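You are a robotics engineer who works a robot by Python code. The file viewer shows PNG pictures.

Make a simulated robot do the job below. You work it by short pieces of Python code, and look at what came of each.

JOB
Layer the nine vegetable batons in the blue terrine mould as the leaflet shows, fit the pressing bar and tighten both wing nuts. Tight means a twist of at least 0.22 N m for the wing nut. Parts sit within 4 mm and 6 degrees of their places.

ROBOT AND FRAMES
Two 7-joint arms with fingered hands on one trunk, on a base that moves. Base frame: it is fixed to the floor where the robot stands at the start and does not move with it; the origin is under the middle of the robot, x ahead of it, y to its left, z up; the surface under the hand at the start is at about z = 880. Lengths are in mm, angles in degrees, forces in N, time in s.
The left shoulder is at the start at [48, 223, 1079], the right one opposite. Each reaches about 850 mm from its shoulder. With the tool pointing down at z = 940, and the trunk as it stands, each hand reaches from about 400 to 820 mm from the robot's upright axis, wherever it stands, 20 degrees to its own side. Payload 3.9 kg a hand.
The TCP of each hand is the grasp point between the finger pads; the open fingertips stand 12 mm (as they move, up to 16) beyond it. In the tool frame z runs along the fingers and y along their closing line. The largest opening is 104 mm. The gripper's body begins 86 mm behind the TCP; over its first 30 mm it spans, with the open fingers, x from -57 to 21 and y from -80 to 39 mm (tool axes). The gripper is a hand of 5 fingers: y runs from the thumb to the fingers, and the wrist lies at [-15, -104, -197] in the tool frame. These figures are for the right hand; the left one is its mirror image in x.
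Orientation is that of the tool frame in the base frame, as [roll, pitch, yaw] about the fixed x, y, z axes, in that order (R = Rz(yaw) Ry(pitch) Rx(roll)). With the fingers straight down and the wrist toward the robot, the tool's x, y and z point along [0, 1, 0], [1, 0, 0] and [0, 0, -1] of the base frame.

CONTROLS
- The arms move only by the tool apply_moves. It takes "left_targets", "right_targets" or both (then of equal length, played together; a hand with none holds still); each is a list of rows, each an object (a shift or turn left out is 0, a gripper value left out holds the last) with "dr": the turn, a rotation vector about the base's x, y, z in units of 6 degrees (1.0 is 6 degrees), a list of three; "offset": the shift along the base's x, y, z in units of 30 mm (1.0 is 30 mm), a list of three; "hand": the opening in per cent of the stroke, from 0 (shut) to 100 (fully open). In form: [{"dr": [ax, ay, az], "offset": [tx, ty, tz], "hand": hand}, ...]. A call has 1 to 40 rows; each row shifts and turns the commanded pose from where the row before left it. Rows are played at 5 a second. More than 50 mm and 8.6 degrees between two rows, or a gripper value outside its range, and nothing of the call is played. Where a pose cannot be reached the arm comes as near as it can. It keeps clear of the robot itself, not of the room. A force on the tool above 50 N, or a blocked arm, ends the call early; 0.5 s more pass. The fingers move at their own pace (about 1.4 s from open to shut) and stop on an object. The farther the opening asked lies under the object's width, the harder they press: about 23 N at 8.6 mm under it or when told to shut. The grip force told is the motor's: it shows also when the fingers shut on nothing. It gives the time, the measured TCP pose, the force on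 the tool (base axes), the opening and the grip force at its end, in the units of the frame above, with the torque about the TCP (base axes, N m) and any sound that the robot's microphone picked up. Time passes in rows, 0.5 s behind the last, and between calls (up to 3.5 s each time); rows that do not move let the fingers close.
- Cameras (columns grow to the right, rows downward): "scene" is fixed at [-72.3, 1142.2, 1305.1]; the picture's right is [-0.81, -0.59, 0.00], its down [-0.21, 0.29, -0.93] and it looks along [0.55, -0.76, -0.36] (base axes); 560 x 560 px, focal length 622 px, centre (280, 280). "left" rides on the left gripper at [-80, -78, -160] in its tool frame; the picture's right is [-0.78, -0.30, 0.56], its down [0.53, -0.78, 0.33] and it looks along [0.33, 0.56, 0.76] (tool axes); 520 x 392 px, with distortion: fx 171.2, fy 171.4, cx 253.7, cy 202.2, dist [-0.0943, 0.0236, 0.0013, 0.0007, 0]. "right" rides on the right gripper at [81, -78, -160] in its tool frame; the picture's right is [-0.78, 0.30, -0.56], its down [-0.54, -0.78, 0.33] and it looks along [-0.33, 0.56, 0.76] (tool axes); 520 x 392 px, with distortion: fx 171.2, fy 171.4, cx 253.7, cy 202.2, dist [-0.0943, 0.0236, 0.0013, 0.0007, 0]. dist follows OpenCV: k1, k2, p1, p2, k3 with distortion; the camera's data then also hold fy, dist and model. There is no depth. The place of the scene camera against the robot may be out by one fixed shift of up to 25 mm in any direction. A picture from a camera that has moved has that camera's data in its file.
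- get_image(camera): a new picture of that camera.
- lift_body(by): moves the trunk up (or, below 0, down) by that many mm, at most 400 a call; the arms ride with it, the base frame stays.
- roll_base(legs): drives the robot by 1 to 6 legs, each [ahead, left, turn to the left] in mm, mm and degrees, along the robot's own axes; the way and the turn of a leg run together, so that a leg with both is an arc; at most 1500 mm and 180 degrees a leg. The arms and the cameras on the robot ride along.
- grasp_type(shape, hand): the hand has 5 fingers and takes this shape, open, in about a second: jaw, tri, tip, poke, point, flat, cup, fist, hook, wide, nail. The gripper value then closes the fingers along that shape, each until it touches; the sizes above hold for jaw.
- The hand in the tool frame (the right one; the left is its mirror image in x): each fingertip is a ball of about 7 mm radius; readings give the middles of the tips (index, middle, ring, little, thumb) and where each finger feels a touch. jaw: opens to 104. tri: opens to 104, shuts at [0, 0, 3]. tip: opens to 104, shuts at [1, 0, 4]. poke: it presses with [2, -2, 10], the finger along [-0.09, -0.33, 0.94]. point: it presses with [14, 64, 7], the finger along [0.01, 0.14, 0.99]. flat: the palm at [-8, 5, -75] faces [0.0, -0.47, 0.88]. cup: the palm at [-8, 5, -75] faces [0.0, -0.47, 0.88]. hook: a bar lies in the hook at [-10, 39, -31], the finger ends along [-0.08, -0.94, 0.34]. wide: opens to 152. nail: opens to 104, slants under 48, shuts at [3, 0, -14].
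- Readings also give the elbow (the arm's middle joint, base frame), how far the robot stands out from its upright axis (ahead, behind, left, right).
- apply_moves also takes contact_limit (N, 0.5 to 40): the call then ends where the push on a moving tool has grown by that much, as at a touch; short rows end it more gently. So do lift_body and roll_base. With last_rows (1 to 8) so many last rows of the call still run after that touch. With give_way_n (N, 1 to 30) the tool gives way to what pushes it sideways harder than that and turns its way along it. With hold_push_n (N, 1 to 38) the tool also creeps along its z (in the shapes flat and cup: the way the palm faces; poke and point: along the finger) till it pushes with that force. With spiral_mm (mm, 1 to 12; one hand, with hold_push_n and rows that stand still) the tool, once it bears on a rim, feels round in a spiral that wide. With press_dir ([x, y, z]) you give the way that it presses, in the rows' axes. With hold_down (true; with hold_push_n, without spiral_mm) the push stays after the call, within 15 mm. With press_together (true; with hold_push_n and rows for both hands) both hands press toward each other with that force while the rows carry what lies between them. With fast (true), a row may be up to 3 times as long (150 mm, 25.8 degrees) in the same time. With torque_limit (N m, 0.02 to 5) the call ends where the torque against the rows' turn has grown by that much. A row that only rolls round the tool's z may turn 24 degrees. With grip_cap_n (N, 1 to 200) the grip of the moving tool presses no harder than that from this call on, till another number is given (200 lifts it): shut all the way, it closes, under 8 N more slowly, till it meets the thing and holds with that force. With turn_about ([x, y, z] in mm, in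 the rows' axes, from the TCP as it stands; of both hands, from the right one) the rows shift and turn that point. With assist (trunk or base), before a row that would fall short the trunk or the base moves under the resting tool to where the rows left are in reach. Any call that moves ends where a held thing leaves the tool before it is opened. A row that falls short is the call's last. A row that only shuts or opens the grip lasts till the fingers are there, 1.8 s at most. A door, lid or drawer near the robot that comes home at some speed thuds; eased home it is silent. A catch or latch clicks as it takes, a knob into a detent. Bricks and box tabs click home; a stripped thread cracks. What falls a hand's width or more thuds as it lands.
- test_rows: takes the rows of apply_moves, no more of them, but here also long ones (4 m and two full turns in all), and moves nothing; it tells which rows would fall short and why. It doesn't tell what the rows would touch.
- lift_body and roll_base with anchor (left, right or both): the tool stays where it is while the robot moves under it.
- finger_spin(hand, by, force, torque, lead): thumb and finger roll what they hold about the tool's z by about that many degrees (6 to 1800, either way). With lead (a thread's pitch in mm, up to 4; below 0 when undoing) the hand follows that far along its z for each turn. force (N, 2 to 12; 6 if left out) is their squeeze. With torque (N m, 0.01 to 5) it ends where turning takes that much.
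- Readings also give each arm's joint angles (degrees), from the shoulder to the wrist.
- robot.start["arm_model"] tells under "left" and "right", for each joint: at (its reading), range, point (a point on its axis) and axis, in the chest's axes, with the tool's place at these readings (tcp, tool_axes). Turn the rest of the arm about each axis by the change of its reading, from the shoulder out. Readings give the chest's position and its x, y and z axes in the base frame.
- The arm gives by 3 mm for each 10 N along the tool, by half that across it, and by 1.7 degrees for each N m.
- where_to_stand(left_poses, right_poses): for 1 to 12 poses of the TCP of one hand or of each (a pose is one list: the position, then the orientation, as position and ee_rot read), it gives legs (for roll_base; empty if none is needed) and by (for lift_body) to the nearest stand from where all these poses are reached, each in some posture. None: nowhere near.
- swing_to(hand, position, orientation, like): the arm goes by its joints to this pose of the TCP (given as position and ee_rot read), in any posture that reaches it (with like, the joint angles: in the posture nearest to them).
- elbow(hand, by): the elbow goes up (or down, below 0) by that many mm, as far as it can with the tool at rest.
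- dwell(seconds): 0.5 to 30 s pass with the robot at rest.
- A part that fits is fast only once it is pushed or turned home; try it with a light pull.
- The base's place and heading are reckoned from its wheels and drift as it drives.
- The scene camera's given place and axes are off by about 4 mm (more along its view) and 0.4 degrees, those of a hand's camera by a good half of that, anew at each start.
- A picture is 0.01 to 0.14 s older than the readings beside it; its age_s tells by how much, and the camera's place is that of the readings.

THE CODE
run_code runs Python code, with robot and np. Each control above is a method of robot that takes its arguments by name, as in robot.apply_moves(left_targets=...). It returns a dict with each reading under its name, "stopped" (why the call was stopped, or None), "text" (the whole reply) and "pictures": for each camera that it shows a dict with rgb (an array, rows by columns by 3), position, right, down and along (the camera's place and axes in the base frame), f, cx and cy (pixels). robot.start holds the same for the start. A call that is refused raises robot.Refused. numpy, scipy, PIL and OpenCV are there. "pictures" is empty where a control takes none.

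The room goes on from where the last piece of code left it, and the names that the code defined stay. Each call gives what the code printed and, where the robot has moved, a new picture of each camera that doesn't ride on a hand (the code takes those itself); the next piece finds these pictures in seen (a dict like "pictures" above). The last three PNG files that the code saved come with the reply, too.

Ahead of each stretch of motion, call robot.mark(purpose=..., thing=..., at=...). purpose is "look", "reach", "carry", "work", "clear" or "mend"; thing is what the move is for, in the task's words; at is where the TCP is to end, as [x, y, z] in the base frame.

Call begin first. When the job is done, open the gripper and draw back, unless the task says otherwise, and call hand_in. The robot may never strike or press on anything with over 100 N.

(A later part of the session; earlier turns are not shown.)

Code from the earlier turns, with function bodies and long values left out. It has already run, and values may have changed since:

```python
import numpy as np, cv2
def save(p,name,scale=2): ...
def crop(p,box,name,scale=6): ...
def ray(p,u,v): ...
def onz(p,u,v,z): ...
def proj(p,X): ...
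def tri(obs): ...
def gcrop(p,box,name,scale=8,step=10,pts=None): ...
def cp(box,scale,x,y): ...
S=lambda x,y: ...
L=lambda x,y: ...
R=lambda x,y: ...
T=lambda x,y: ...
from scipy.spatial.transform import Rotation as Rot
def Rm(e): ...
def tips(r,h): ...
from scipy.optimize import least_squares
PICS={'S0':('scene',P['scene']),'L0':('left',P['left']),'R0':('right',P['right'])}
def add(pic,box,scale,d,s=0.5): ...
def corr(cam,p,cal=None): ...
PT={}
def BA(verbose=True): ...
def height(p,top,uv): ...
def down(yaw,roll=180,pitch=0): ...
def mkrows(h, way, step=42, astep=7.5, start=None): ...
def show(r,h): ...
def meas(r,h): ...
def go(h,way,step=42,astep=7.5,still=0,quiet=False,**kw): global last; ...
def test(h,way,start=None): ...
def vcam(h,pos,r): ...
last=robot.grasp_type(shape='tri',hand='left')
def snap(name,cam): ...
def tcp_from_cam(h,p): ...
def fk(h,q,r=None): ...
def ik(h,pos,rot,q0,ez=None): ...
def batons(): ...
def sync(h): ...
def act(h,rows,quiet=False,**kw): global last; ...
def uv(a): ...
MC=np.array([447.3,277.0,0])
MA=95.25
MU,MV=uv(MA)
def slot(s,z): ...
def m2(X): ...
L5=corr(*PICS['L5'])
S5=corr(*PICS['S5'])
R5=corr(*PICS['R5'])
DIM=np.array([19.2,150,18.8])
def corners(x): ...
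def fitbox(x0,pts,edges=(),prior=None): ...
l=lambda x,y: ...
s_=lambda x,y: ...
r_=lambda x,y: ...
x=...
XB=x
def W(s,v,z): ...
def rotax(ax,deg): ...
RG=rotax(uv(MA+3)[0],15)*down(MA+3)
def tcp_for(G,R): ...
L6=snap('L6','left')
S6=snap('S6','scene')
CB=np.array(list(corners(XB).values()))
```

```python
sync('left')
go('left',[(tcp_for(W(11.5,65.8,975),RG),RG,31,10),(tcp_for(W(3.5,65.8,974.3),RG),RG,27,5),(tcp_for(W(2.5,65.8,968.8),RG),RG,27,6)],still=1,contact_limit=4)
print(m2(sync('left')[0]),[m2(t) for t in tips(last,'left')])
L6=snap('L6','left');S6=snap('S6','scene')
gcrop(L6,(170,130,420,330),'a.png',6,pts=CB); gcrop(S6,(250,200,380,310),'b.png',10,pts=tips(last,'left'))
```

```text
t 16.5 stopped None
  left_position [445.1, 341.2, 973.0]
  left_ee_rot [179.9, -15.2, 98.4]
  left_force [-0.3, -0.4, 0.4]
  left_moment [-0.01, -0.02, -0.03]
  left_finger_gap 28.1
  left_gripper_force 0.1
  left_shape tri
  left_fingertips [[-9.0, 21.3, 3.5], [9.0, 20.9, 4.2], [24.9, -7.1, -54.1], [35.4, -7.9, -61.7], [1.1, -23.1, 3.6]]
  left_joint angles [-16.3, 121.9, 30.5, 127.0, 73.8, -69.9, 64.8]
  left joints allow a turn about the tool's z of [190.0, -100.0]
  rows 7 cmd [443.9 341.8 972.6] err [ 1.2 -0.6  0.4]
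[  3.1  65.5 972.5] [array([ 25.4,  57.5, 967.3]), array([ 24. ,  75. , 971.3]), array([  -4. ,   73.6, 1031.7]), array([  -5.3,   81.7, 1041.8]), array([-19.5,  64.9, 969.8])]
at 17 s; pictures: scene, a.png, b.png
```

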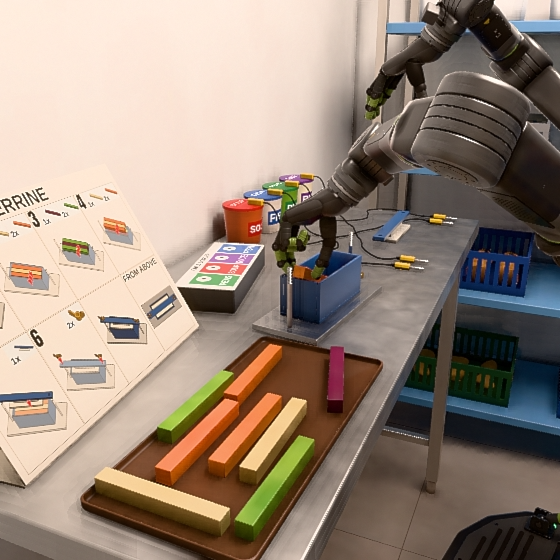

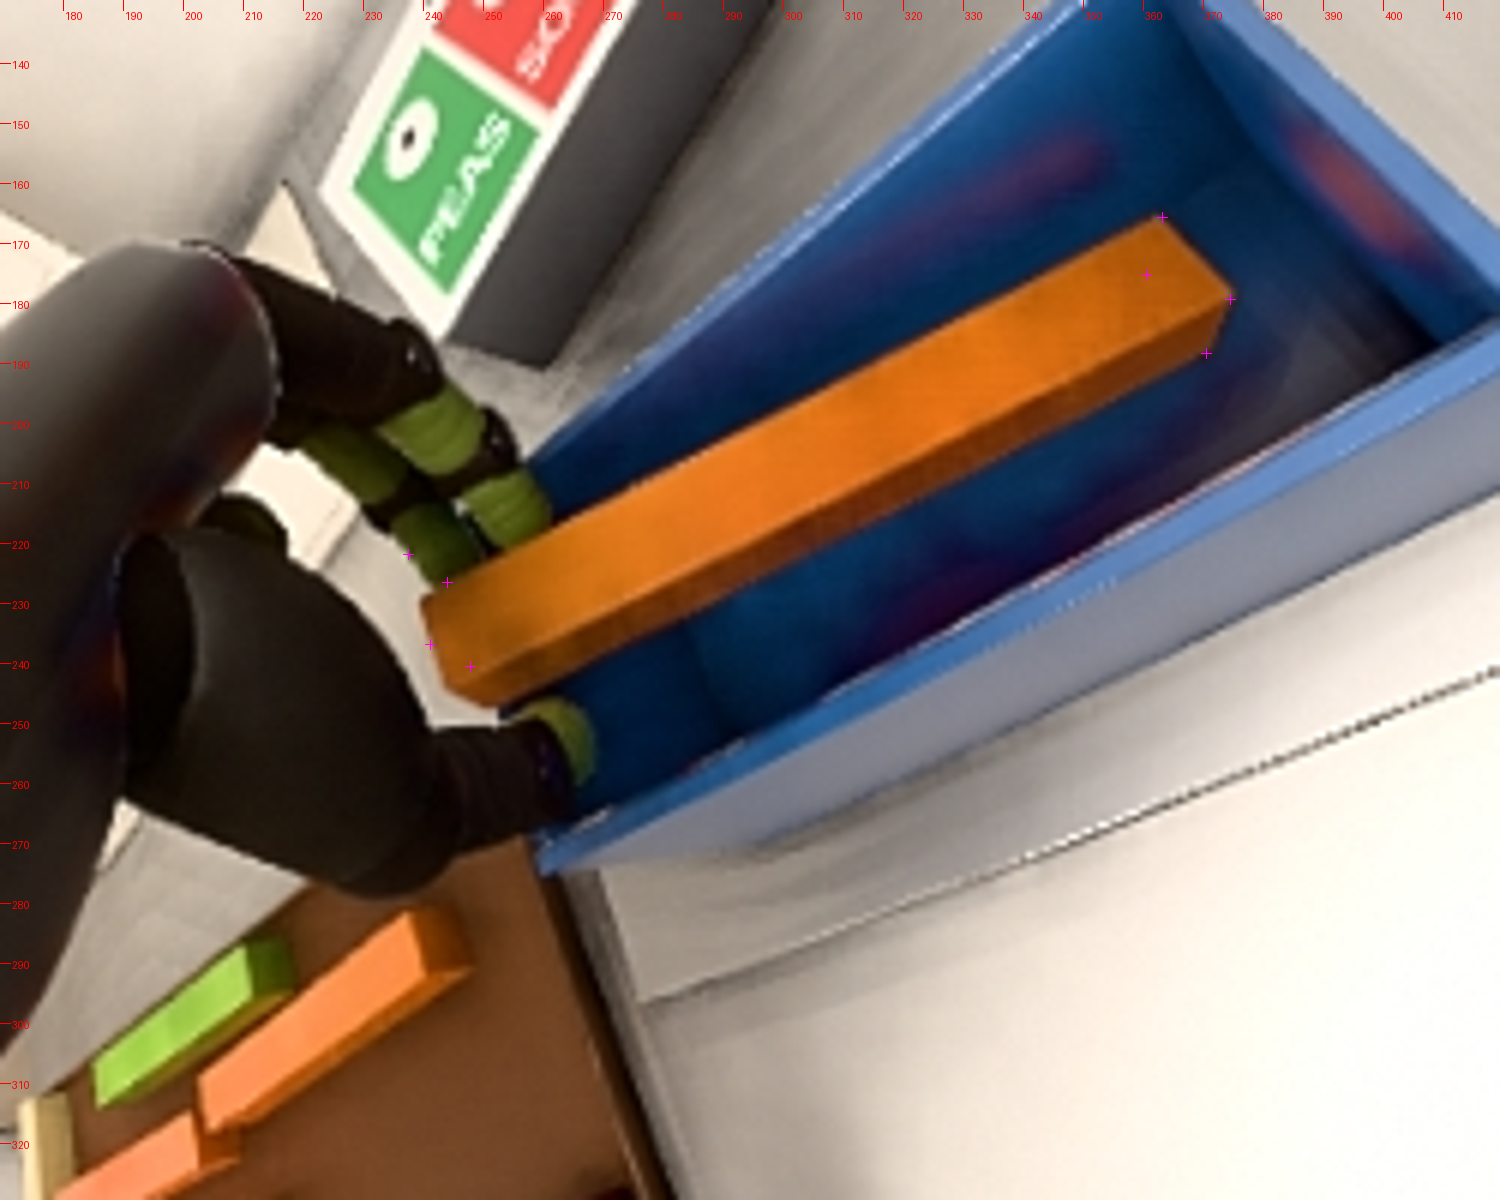

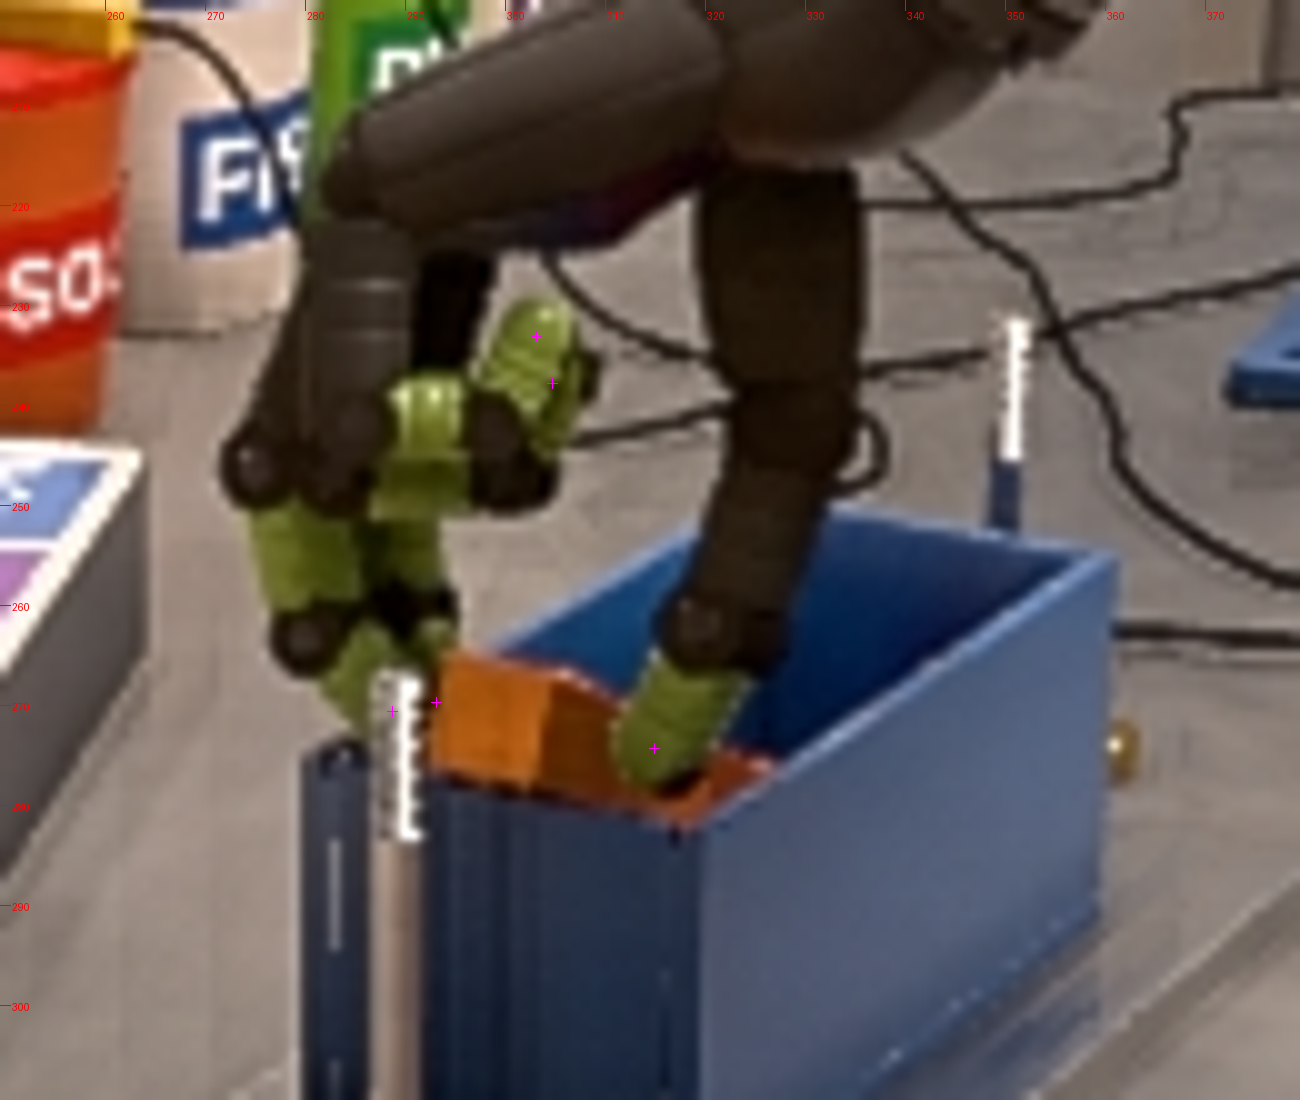

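```python
l=lambda x,y:cp((170,130),6,x,y); s_=lambda x,y:cp((250,200),10,x,y)
XB=fitbox(XB,[(L6,(1,-1,1),l(1157,213)),(L6,(-1,-1,1),l(1234,291)),(L6,(-1,-1,-1),l(1210,345)),(L6,(1,1,1),l(418,598)),(L6,(-1,1,1),l(445,690)),(L6,(-1,1,-1),l(482,710)),(S6,(-1,1,1),s_(555,672)),(S6,(-1,1,-1),s_(535,790)),(S6,(1,1,1),s_(450,654))])
print(m2(XB[:3]),Rot.from_rotvec(XB[3:]).as_euler('yxz',degrees=True))
def inbox(x,X): return Rot.from_rotvec(x[3:]).inv().apply(np.array(X)-x[:3])
print(inbox(XB,tips(last,'left')))
act('left',[{'offset':[0,0,-1/30],'hand':24},{'hand':0}],grip_cap_n=15)
print(inbox(XB,tips(last,'left')))
L6=snap('L6','left');S6=snap('S6','scene');CB=np.array(list(corners(XB).values()))
gcrop(L6,(170,130,420,330),'a.png',6,pts=CB); gcrop(S6,(250,200,380,310),'b.png',10,pts=tips(last,'left'))
```

```text
res [ 0.  -0.  -0.2 -0.1  0.2  0.3  0.   0.5  0.4  0.3  1.   0.4 -0.4 -0.3
 -1.  -0.9 -0.6 -0.6]
[  9.1  13.2 942.3] [-1.6 26.8  9.6]
[[ 19.7  49.6   2.4]
 [ 19.5  67.1  -1.9]
 [ -7.   94.9  52.5]
 [ -7.5 106.8  57.8]
 [-24.5  60.3   1. ]]
t 17.6 stopped None
  left_position [445.8, 339.8, 971.1]
  left_ee_rot [179.9, -15.2, 98.5]
  left_force [-0.3, 0.2, 0.1]
  left_moment [-0.01, 0.02, -0.05]
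  left_finger_gap 18.7
  left_gripper_force 15.0
  left_shape tri
  left_fingertips [[-8.8, 14.8, 3.9], [8.1, 15.0, 3.4], [25.2, -7.0, -56.1], [35.6, -7.7, -63.0], [0.7, -15.7, 3.1]]
  left_touch [[-8.5, 9.6, 3.8], [9.1, 9.6, 3.8], None, None, [-0.7, -10.2, 3.1]]
  left_joint angles [-16.6, 122.1, 30.5, 126.9, 73.6, -69.7, 65.1]
  left joints allow a turn about the tool's z of [190.0, -100.0]
[[ 13.6  47.7   1. ]
 [ 14.1  64.3  -1.9]
 [ -6.5  93.4  53.3]
 [ -6.9 105.   58. ]
 [-16.7  57.6   0.5]]
at 18 s; pictures: scene, a.png, b.png
```

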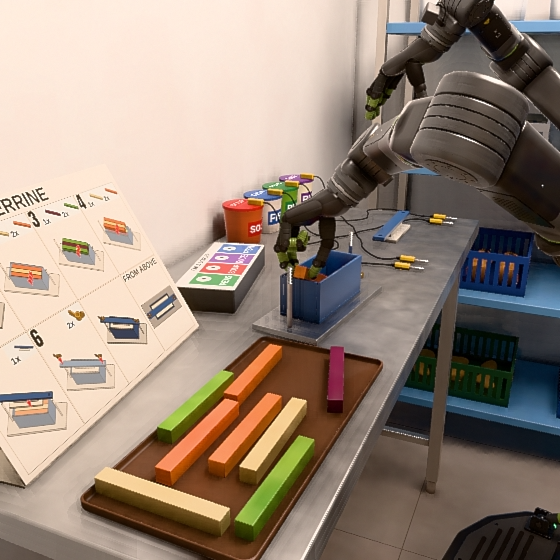

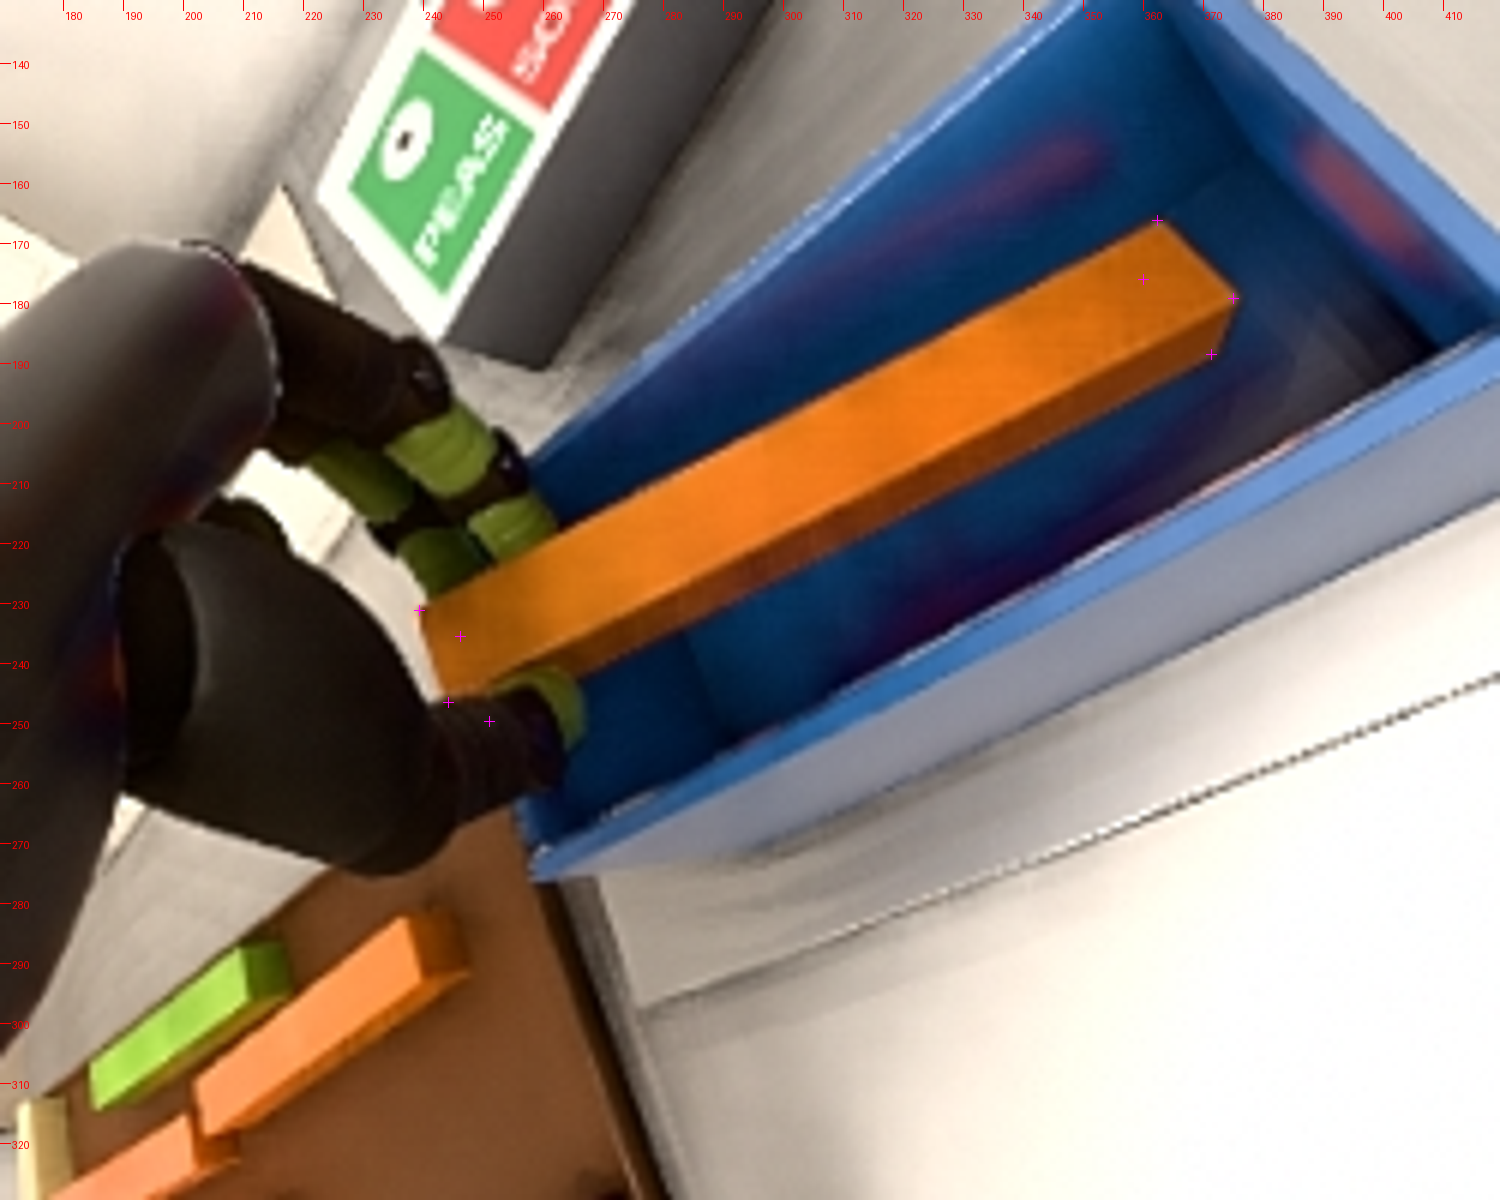

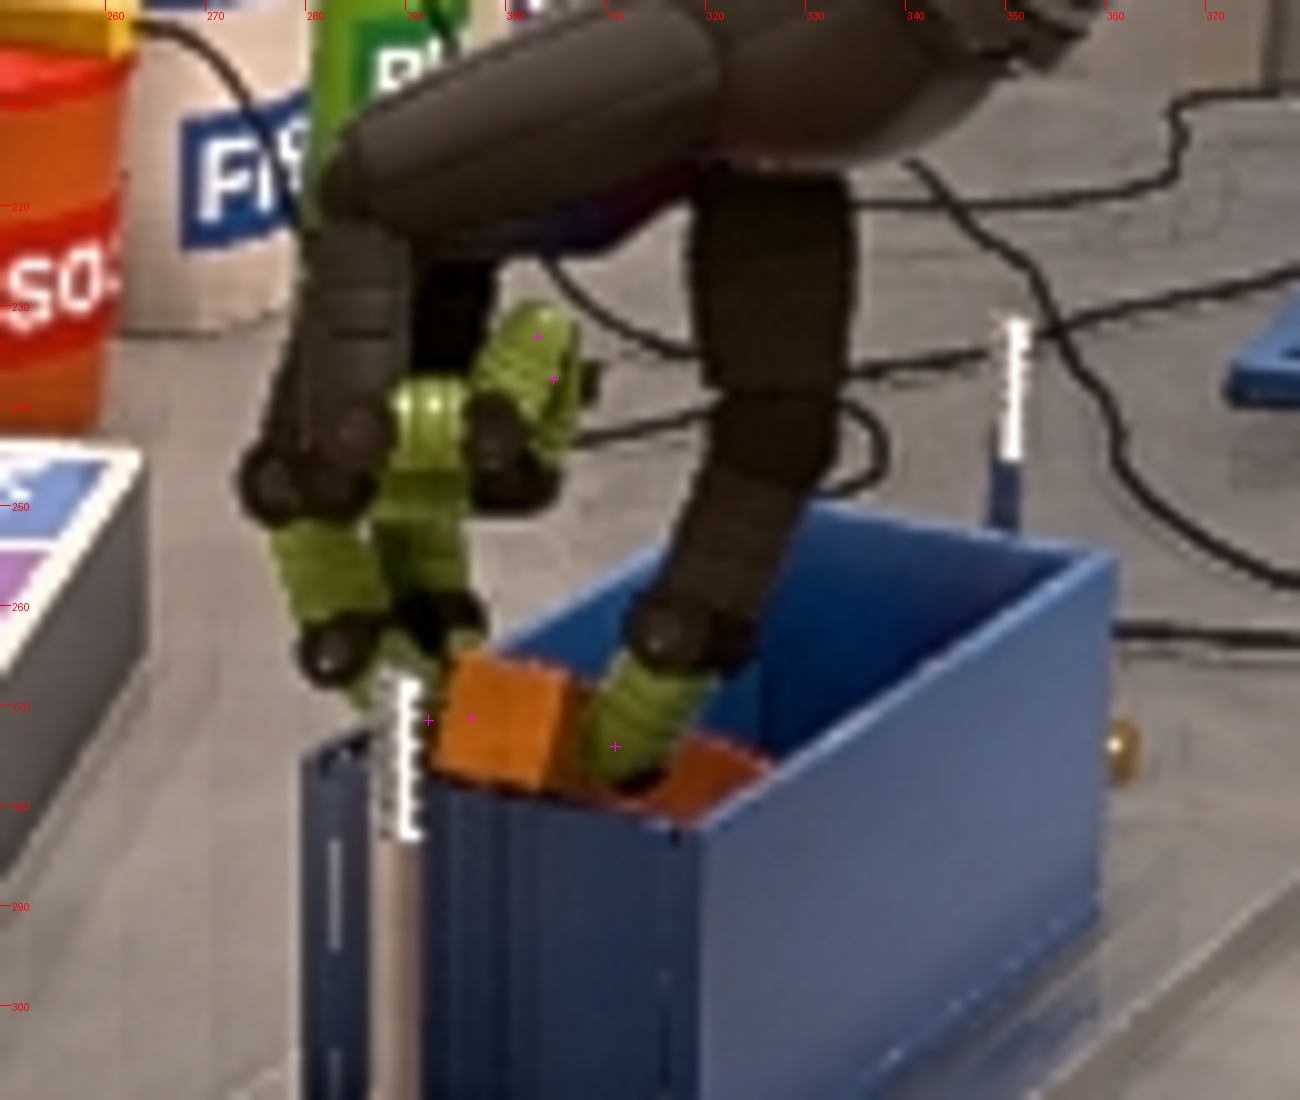

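```python
p0,r0=sync('left')
R1=rotax(uv(MA+3)[0],-27)*r0
go('left',[(p0+[0,0,5],rotax(uv(MA+3)[0],-5)*r0,None),(p0+MV*3+[0,0,14],R1)],astep=5,still=1)
L7=snap('L7','left');S7=snap('S7','scene');R7=snap('R7','right')
p1,r1=sync('left')
def carry_box(x,a,b):
    D=b[1]*a[1].inv(); return np.r_[b[0]+D.apply(x[:3]-a[0]),(D*Rot.from_rotvec(x[3:])).as_rotvec()]
XP=carry_box(XB,(p0,r0),(p1,r1)); CB=np.array(list(corners(XP).values()))
print(m2(XP[:3]),Rot.from_rotvec(XP[3:]).as_euler('yxz',degrees=True))
gcrop(L7,(200,100,480,330),'a.png',6,pts=CB); gcrop(S7,(250,200,380,310),'b.png',10,pts=CB)
```

```text
t 19.5 stopped None
  left_position [445.2, 344.7, 986.3]
  left_ee_rot [179.9, 11.7, 98.2]
  left_force [-0.9, -0.9, -0.9]
  left_moment [0.03, 0.01, 0.01]
  left_finger_gap 16.8
  left_gripper_force 14.7
  left_shape tri
  left_fingertips [[-8.8, 14.8, 3.9], [8.0, 14.7, 3.6], [24.8, -4.8, -64.8], [36.8, -6.3, -69.5], [-0.8, -14.6, 2.0]]
  left_touch [[-9.7, 9.6, 4.0], [7.5, 10.8, 3.0], None, None, [-0.5, -10.6, 1.6]]
  left_joint angles [-7.3, 99.2, 29.6, 122.2, 85.0, -64.1, 52.4]
  left joints allow a turn about the tool's z of [200.0, -150.0]
  rows 7 cmd [445.8 344.8 987. ] err [-0.6 -0.1 -0.7]
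[  7.3   8.6 981.7] [-1.  -0.2  9.4]
at 20 s; pictures: scene, a.png, b.png
```

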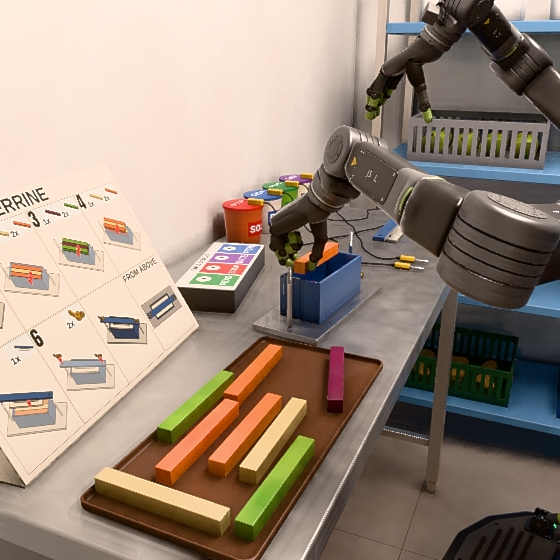

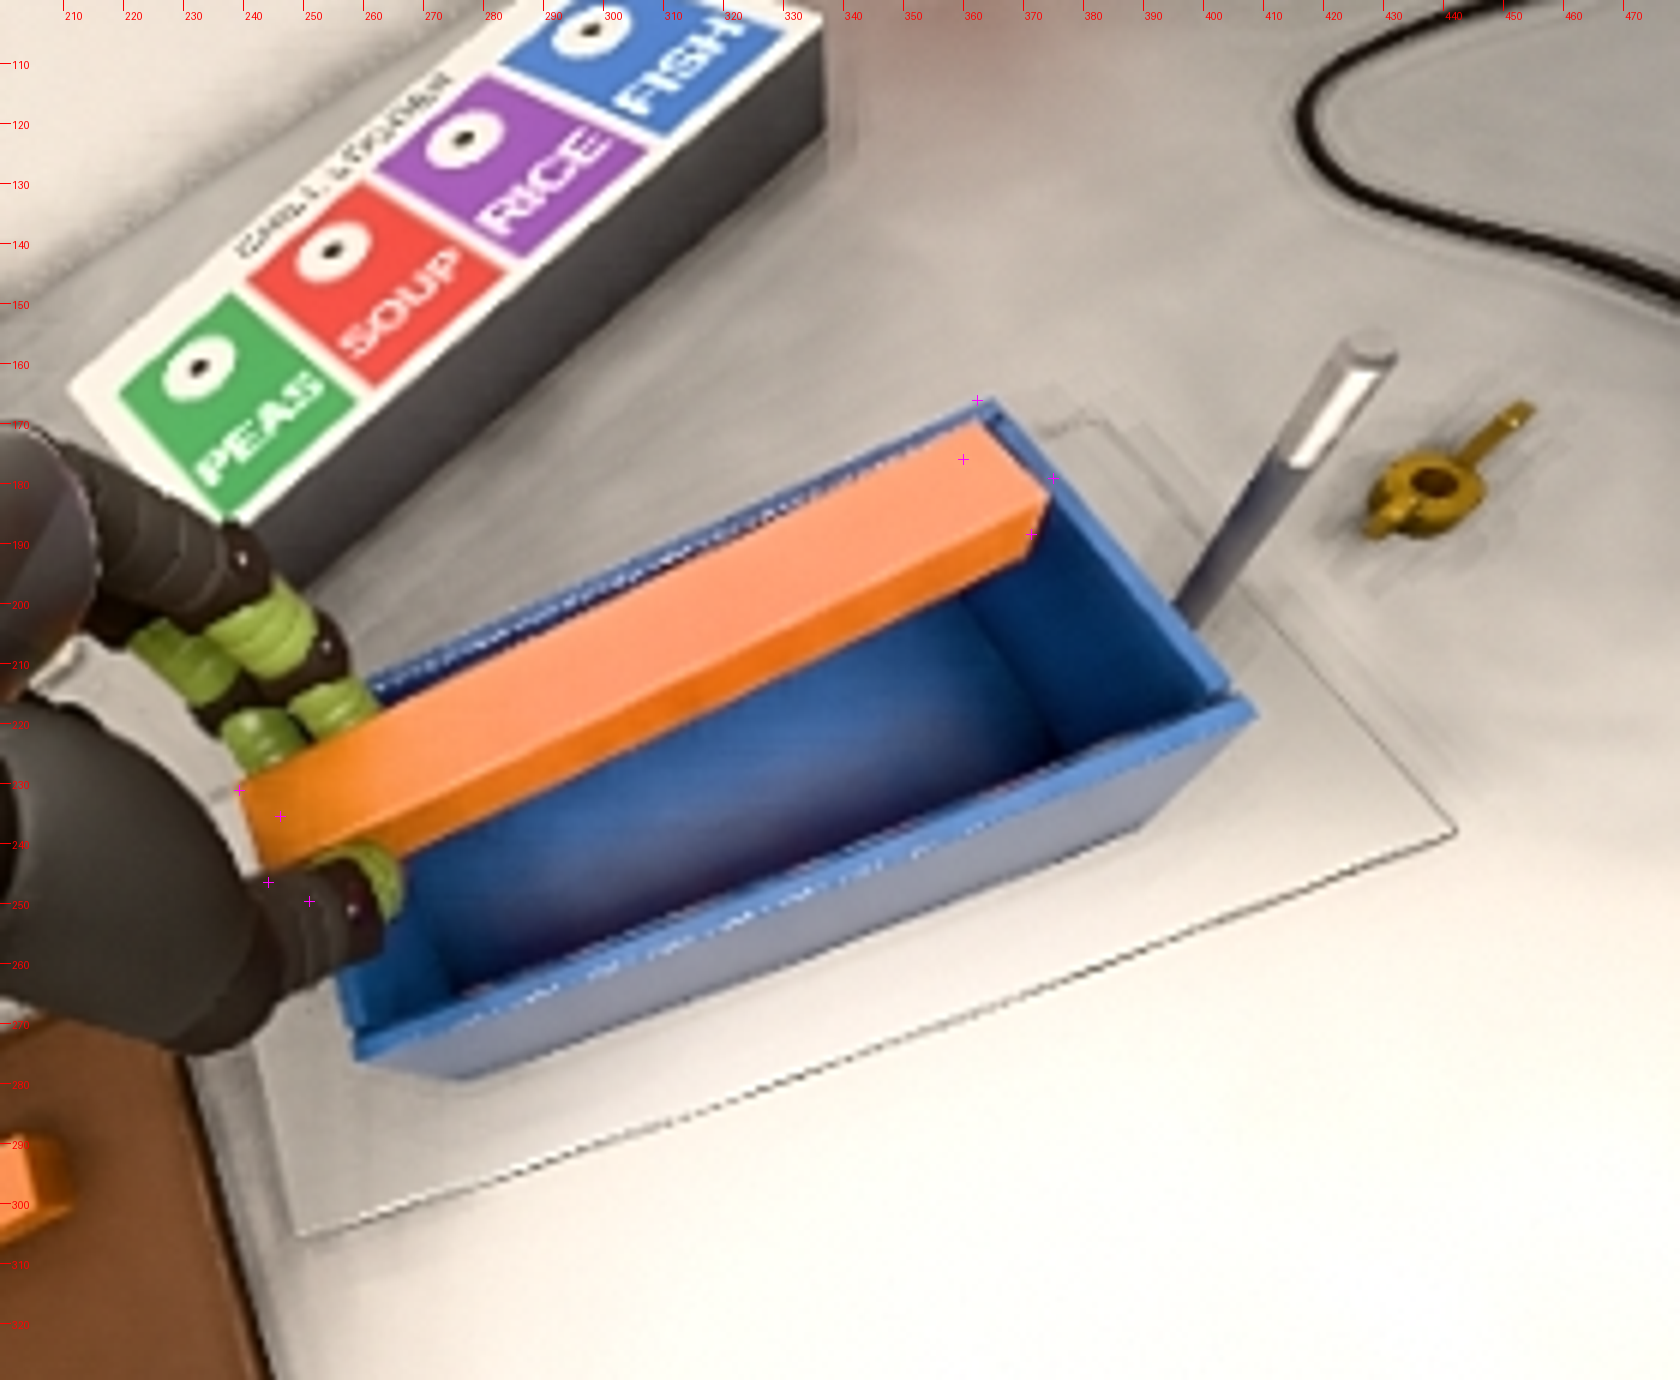

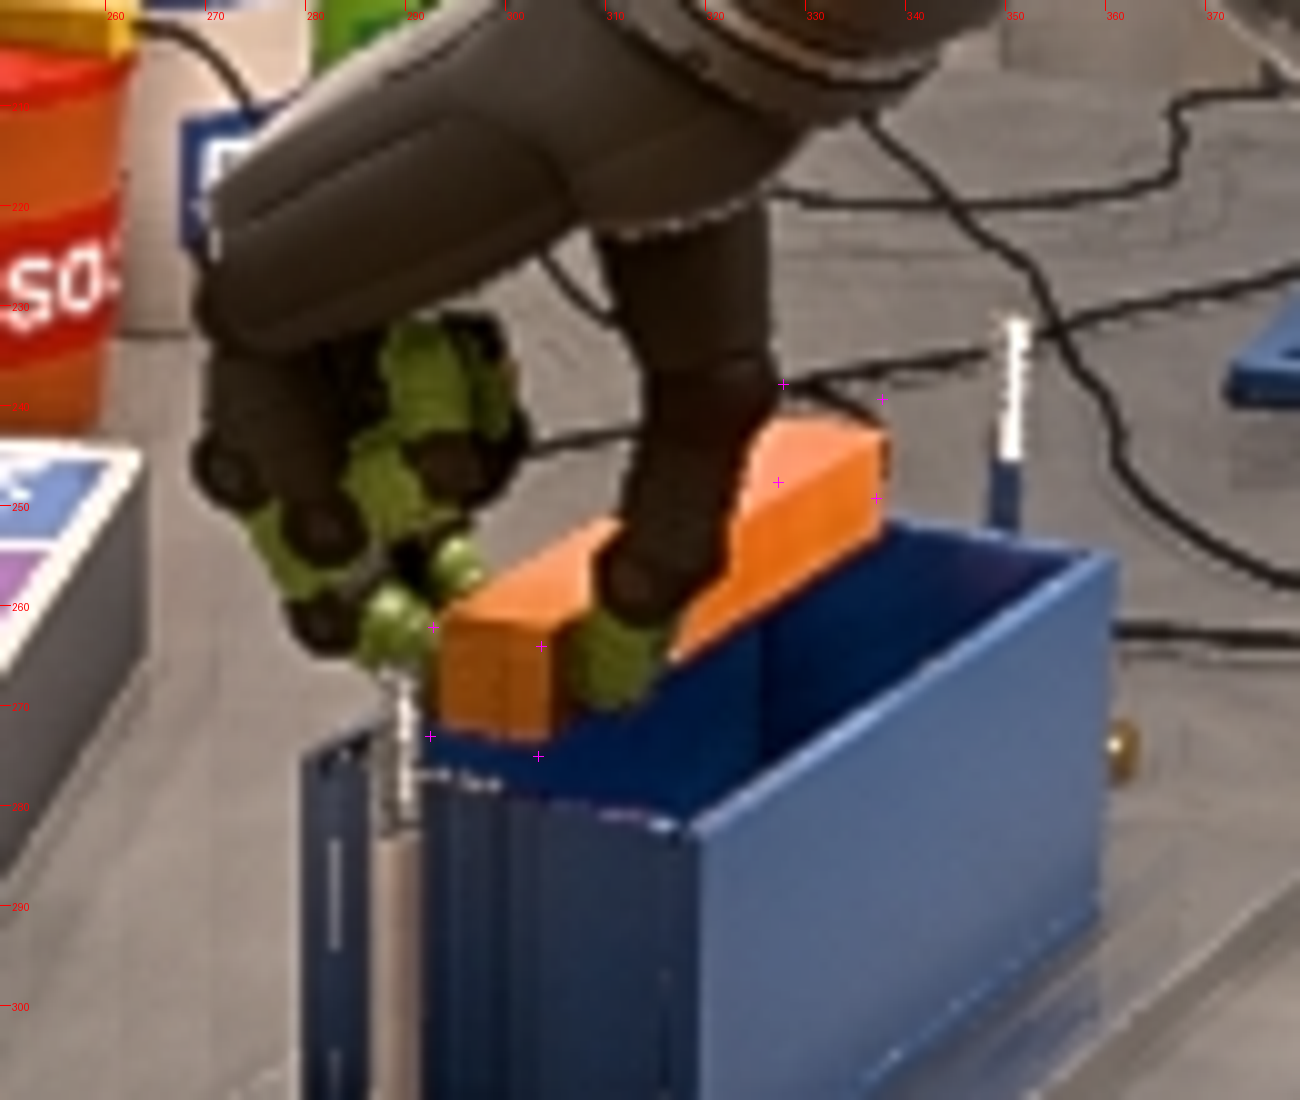

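```python
l=lambda x,y:cp((200,100),6,x,y); s_=lambda x,y:cp((250,200),10,x,y)
XB=fitbox(XP,[(L7,(1,-1,1),l(975,420)),(L7,(-1,-1,1),l(1049,498)),(L7,(-1,-1,-1),l(1027,556)),(L7,(1,1,1),l(236,783)),(S7,(-1,1,1),s_(550,626)),(S7,(-1,1,-1),s_(549,742)),(S7,(1,1,1),s_(441,618)),(S7,(1,1,-1),s_(439,731)),(S7,(-1,-1,1),s_(888,432)),(S7,(-1,-1,-1),s_(884,532))])
print(m2(XB[:3]),Rot.from_rotvec(XB[3:]).as_euler('yxz',degrees=True),inbox(XB,tips(last,'left')))
L8=snap('L8','left'); print(np.abs(L8['rgb'].astype(float)-L7['rgb']).mean())
def hand_for(x,hand,centre,yaw):
    D=Rot.from_euler('z',yaw-90,degrees=True)*Rot.from_rotvec(x[3:]).inv()
    return np.array(centre)+D.apply(hand[0]-x[:3]), D*hand[1]
h1=sync('left')
A=hand_for(XB,h1,W(3,4,984),MA-15);B=hand_for(XB,h1,W(0,0,981),MA-40);C_=hand_for(XB,h1,W(0,0,973),MA-40)
print(m2(A[0]),m2(B[0]),B[1].as_euler('xyz',degrees=True))
print(test('left',[A,B,C_]))
for X in (A,B):
    q,e,pts=ik('left',X[0],X[1],np.array(last['left_joint angles'])); print(q,pts[3])
print(last['left_elbow'])
```

```text
res [ 0.1  0.6  0.2 -0.3  0.1  0.   0.5  0.7 -0.4  0.2 -0.3 -0.2 -0.3 -0.3
 -0.1 -0.4 -0.5 -0.2 -0.3 -0.1]
[  6.6   8.4 979.7] [2.4 3.2 9.5] [[ 16.4  49.7   2.5]
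 [ 16.8  66.   -1.5]
 [ -4.6 100.3  59.3]
 [ -5.9 113.1  60.7]
 [-12.8  58.6   1. ]]
14.275601779173208
[ 18.9  62.2 986.6] [ 39.   46.1 983.6] [177.4  14.8  53.4]
every row is in reach
left fingertips at the last pose, as now bent (base frame): [[490.0, 308.0, 975.0], [500.0, 321.0, 971.0], [501.0, 362.0, 1032.0], [508.0, 373.0, 1034.0], [470.0, 332.0, 974.0]]
[-13.9  99.   32.4 112.2 103.3 -54.7  20.2] [  86.1  544.3 1130.3]
[-36.1 108.3  48.1  96.4 129.5 -57.7 -19. ] [ 138.1  528.9 1154.1]
[82.3, 546.4, 1133.9]
at 20 s; pictures: scene
```

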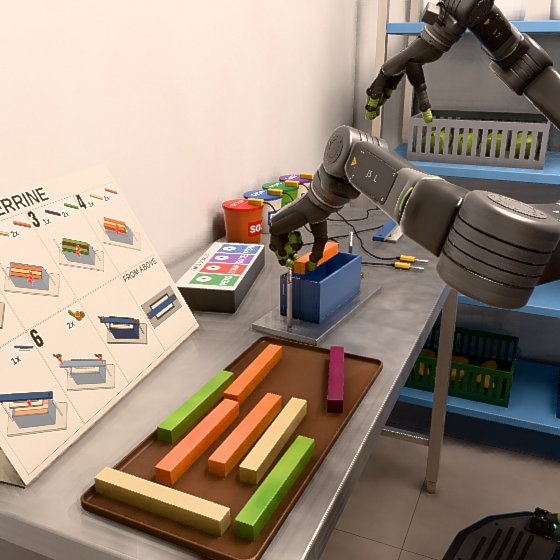

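```python
L9=snap('L9','left')
CB=np.array(list(corners(XB).values()))
print(L7['rgb'].mean((0,1)),L8['rgb'].mean((0,1)),L9['rgb'].mean((0,1)))
gcrop(L9,(200,100,480,330),'a.png',5,pts=CB)
```

```text
[179.  165.1 153.2] [190.8 180.1 169. ] [183.3 169.7 158.1]
at 20 s; pictures: a.png
```

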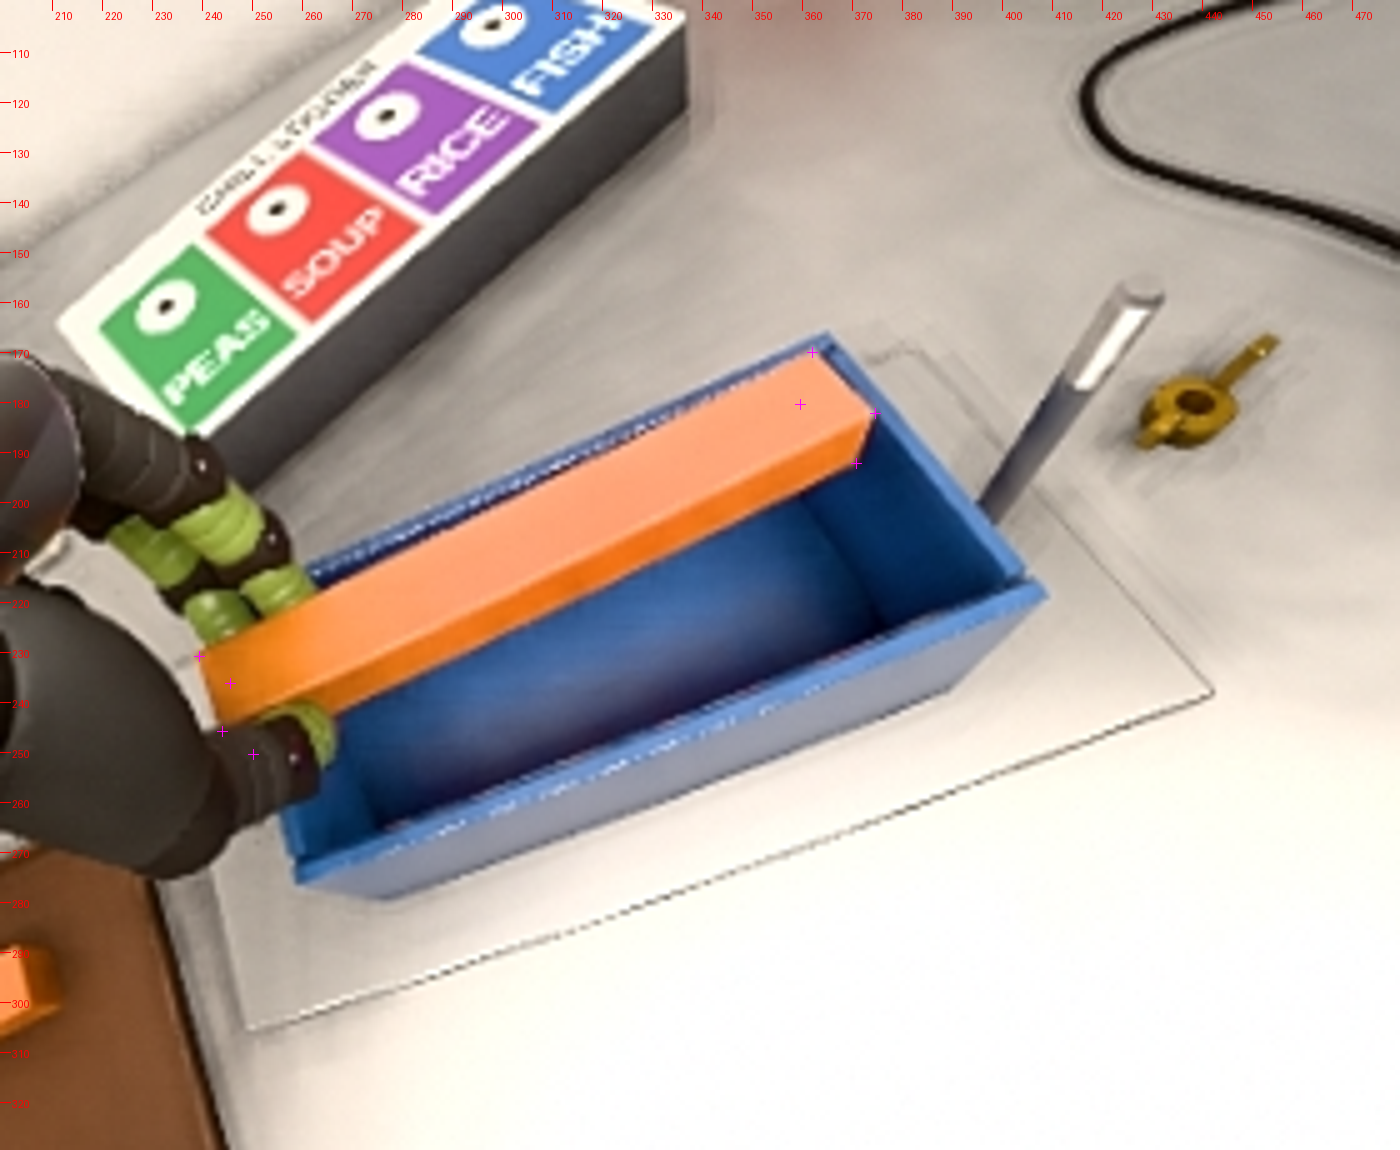

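```python
A=hand_for(XB,h1,W(4,5,987),MA-8);B=hand_for(XB,h1,W(0,0,984),MA-40);C_=hand_for(XB,h1,W(0,0,972.5),MA-40)
go('left',[A,B],astep=6,still=1)
sync('left')
go('left',[(C_[0],C_[1],None,4)],contact_limit=2.5)
h2=sync('left'); XP=carry_box(XB,h1,h2); CB=np.array(list(corners(XP).values())); print(m2(XP[:3]))
L9=snap('L9','left');S9=snap('S9','scene')
gcrop(L9,(200,100,480,330),'a.png',5,pts=CB); gcrop(S9,(250,200,380,310),'b.png',10,pts=CB)
```

```text
t 21.9 stopped None
  left_position [483.8, 325.2, 986.9]
  left_ee_rot [177.0, 15.2, 53.2]
  left_force [0.9, -0.2, -0.1]
  left_moment [0.06, -0.01, 0.0]
  left_finger_gap 15.9
  left_gripper_force 15.0
  left_shape tri
  left_fingertips [[-8.8, 14.8, 3.9], [8.0, 14.7, 3.6], [24.8, -4.8, -64.8], [36.8, -6.3, -69.5], [-0.6, -14.7, 1.3]]
  left_touch [[-8.0, 10.3, 3.4], [7.9, 9.6, 3.5], None, None, [-0.2, -9.8, 3.3]]
  left_joint angles [-29.4, 110.7, 39.5, 96.5, 134.2, -55.4, -21.1]
  left joints allow a turn about the tool's z of [100.0, -170.0]
  rows 10 cmd [481.9 326.4 986.6] err [ 1.9 -1.2  0.3]
t 23.3 stopped stopped in row 3 (left hand): the force on the tool changed by as much as was asked; the commanded pose now lies on the row's line, as far along as the tool got
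  left_position [482.5, 326.7, 978.5]
  left_ee_rot [177.6, 14.8, 53.6]
  left_force [-0.3, 0.8, 1.3]
  left_moment [0.03, -0.02, 0.02]
  left_finger_gap 15.9
  left_gripper_force 15.2
  left_shape tri
  left_fingertips [[-8.8, 14.8, 3.9], [8.0, 14.7, 3.6], [24.8, -4.8, -64.8], [36.8, -6.3, -69.5], [-0.1, -15.8, 2.7]]
  left_touch [[-9.2, 9.9, 3.6], [8.0, 9.8, 3.0], None, None, [0.4, -9.8, 2.8]]
  left_joint angles [-29.8, 110.5, 38.9, 97.2, 133.2, -54.6, -21.0]
  left joints allow a turn about the tool's z of [100.0, -170.0]
  stopped in row 3 (left hand) the force on the tool changed by as much as was asked; the commanded pose now lies on the row's line, as far along as the tool got
  rows 3 cmd [482.5 326.7 978.5] err [0. 0. 0.]
[  0.4   1.8 974.2]
at 23 s; pictures: scene, a.png, b.png
```

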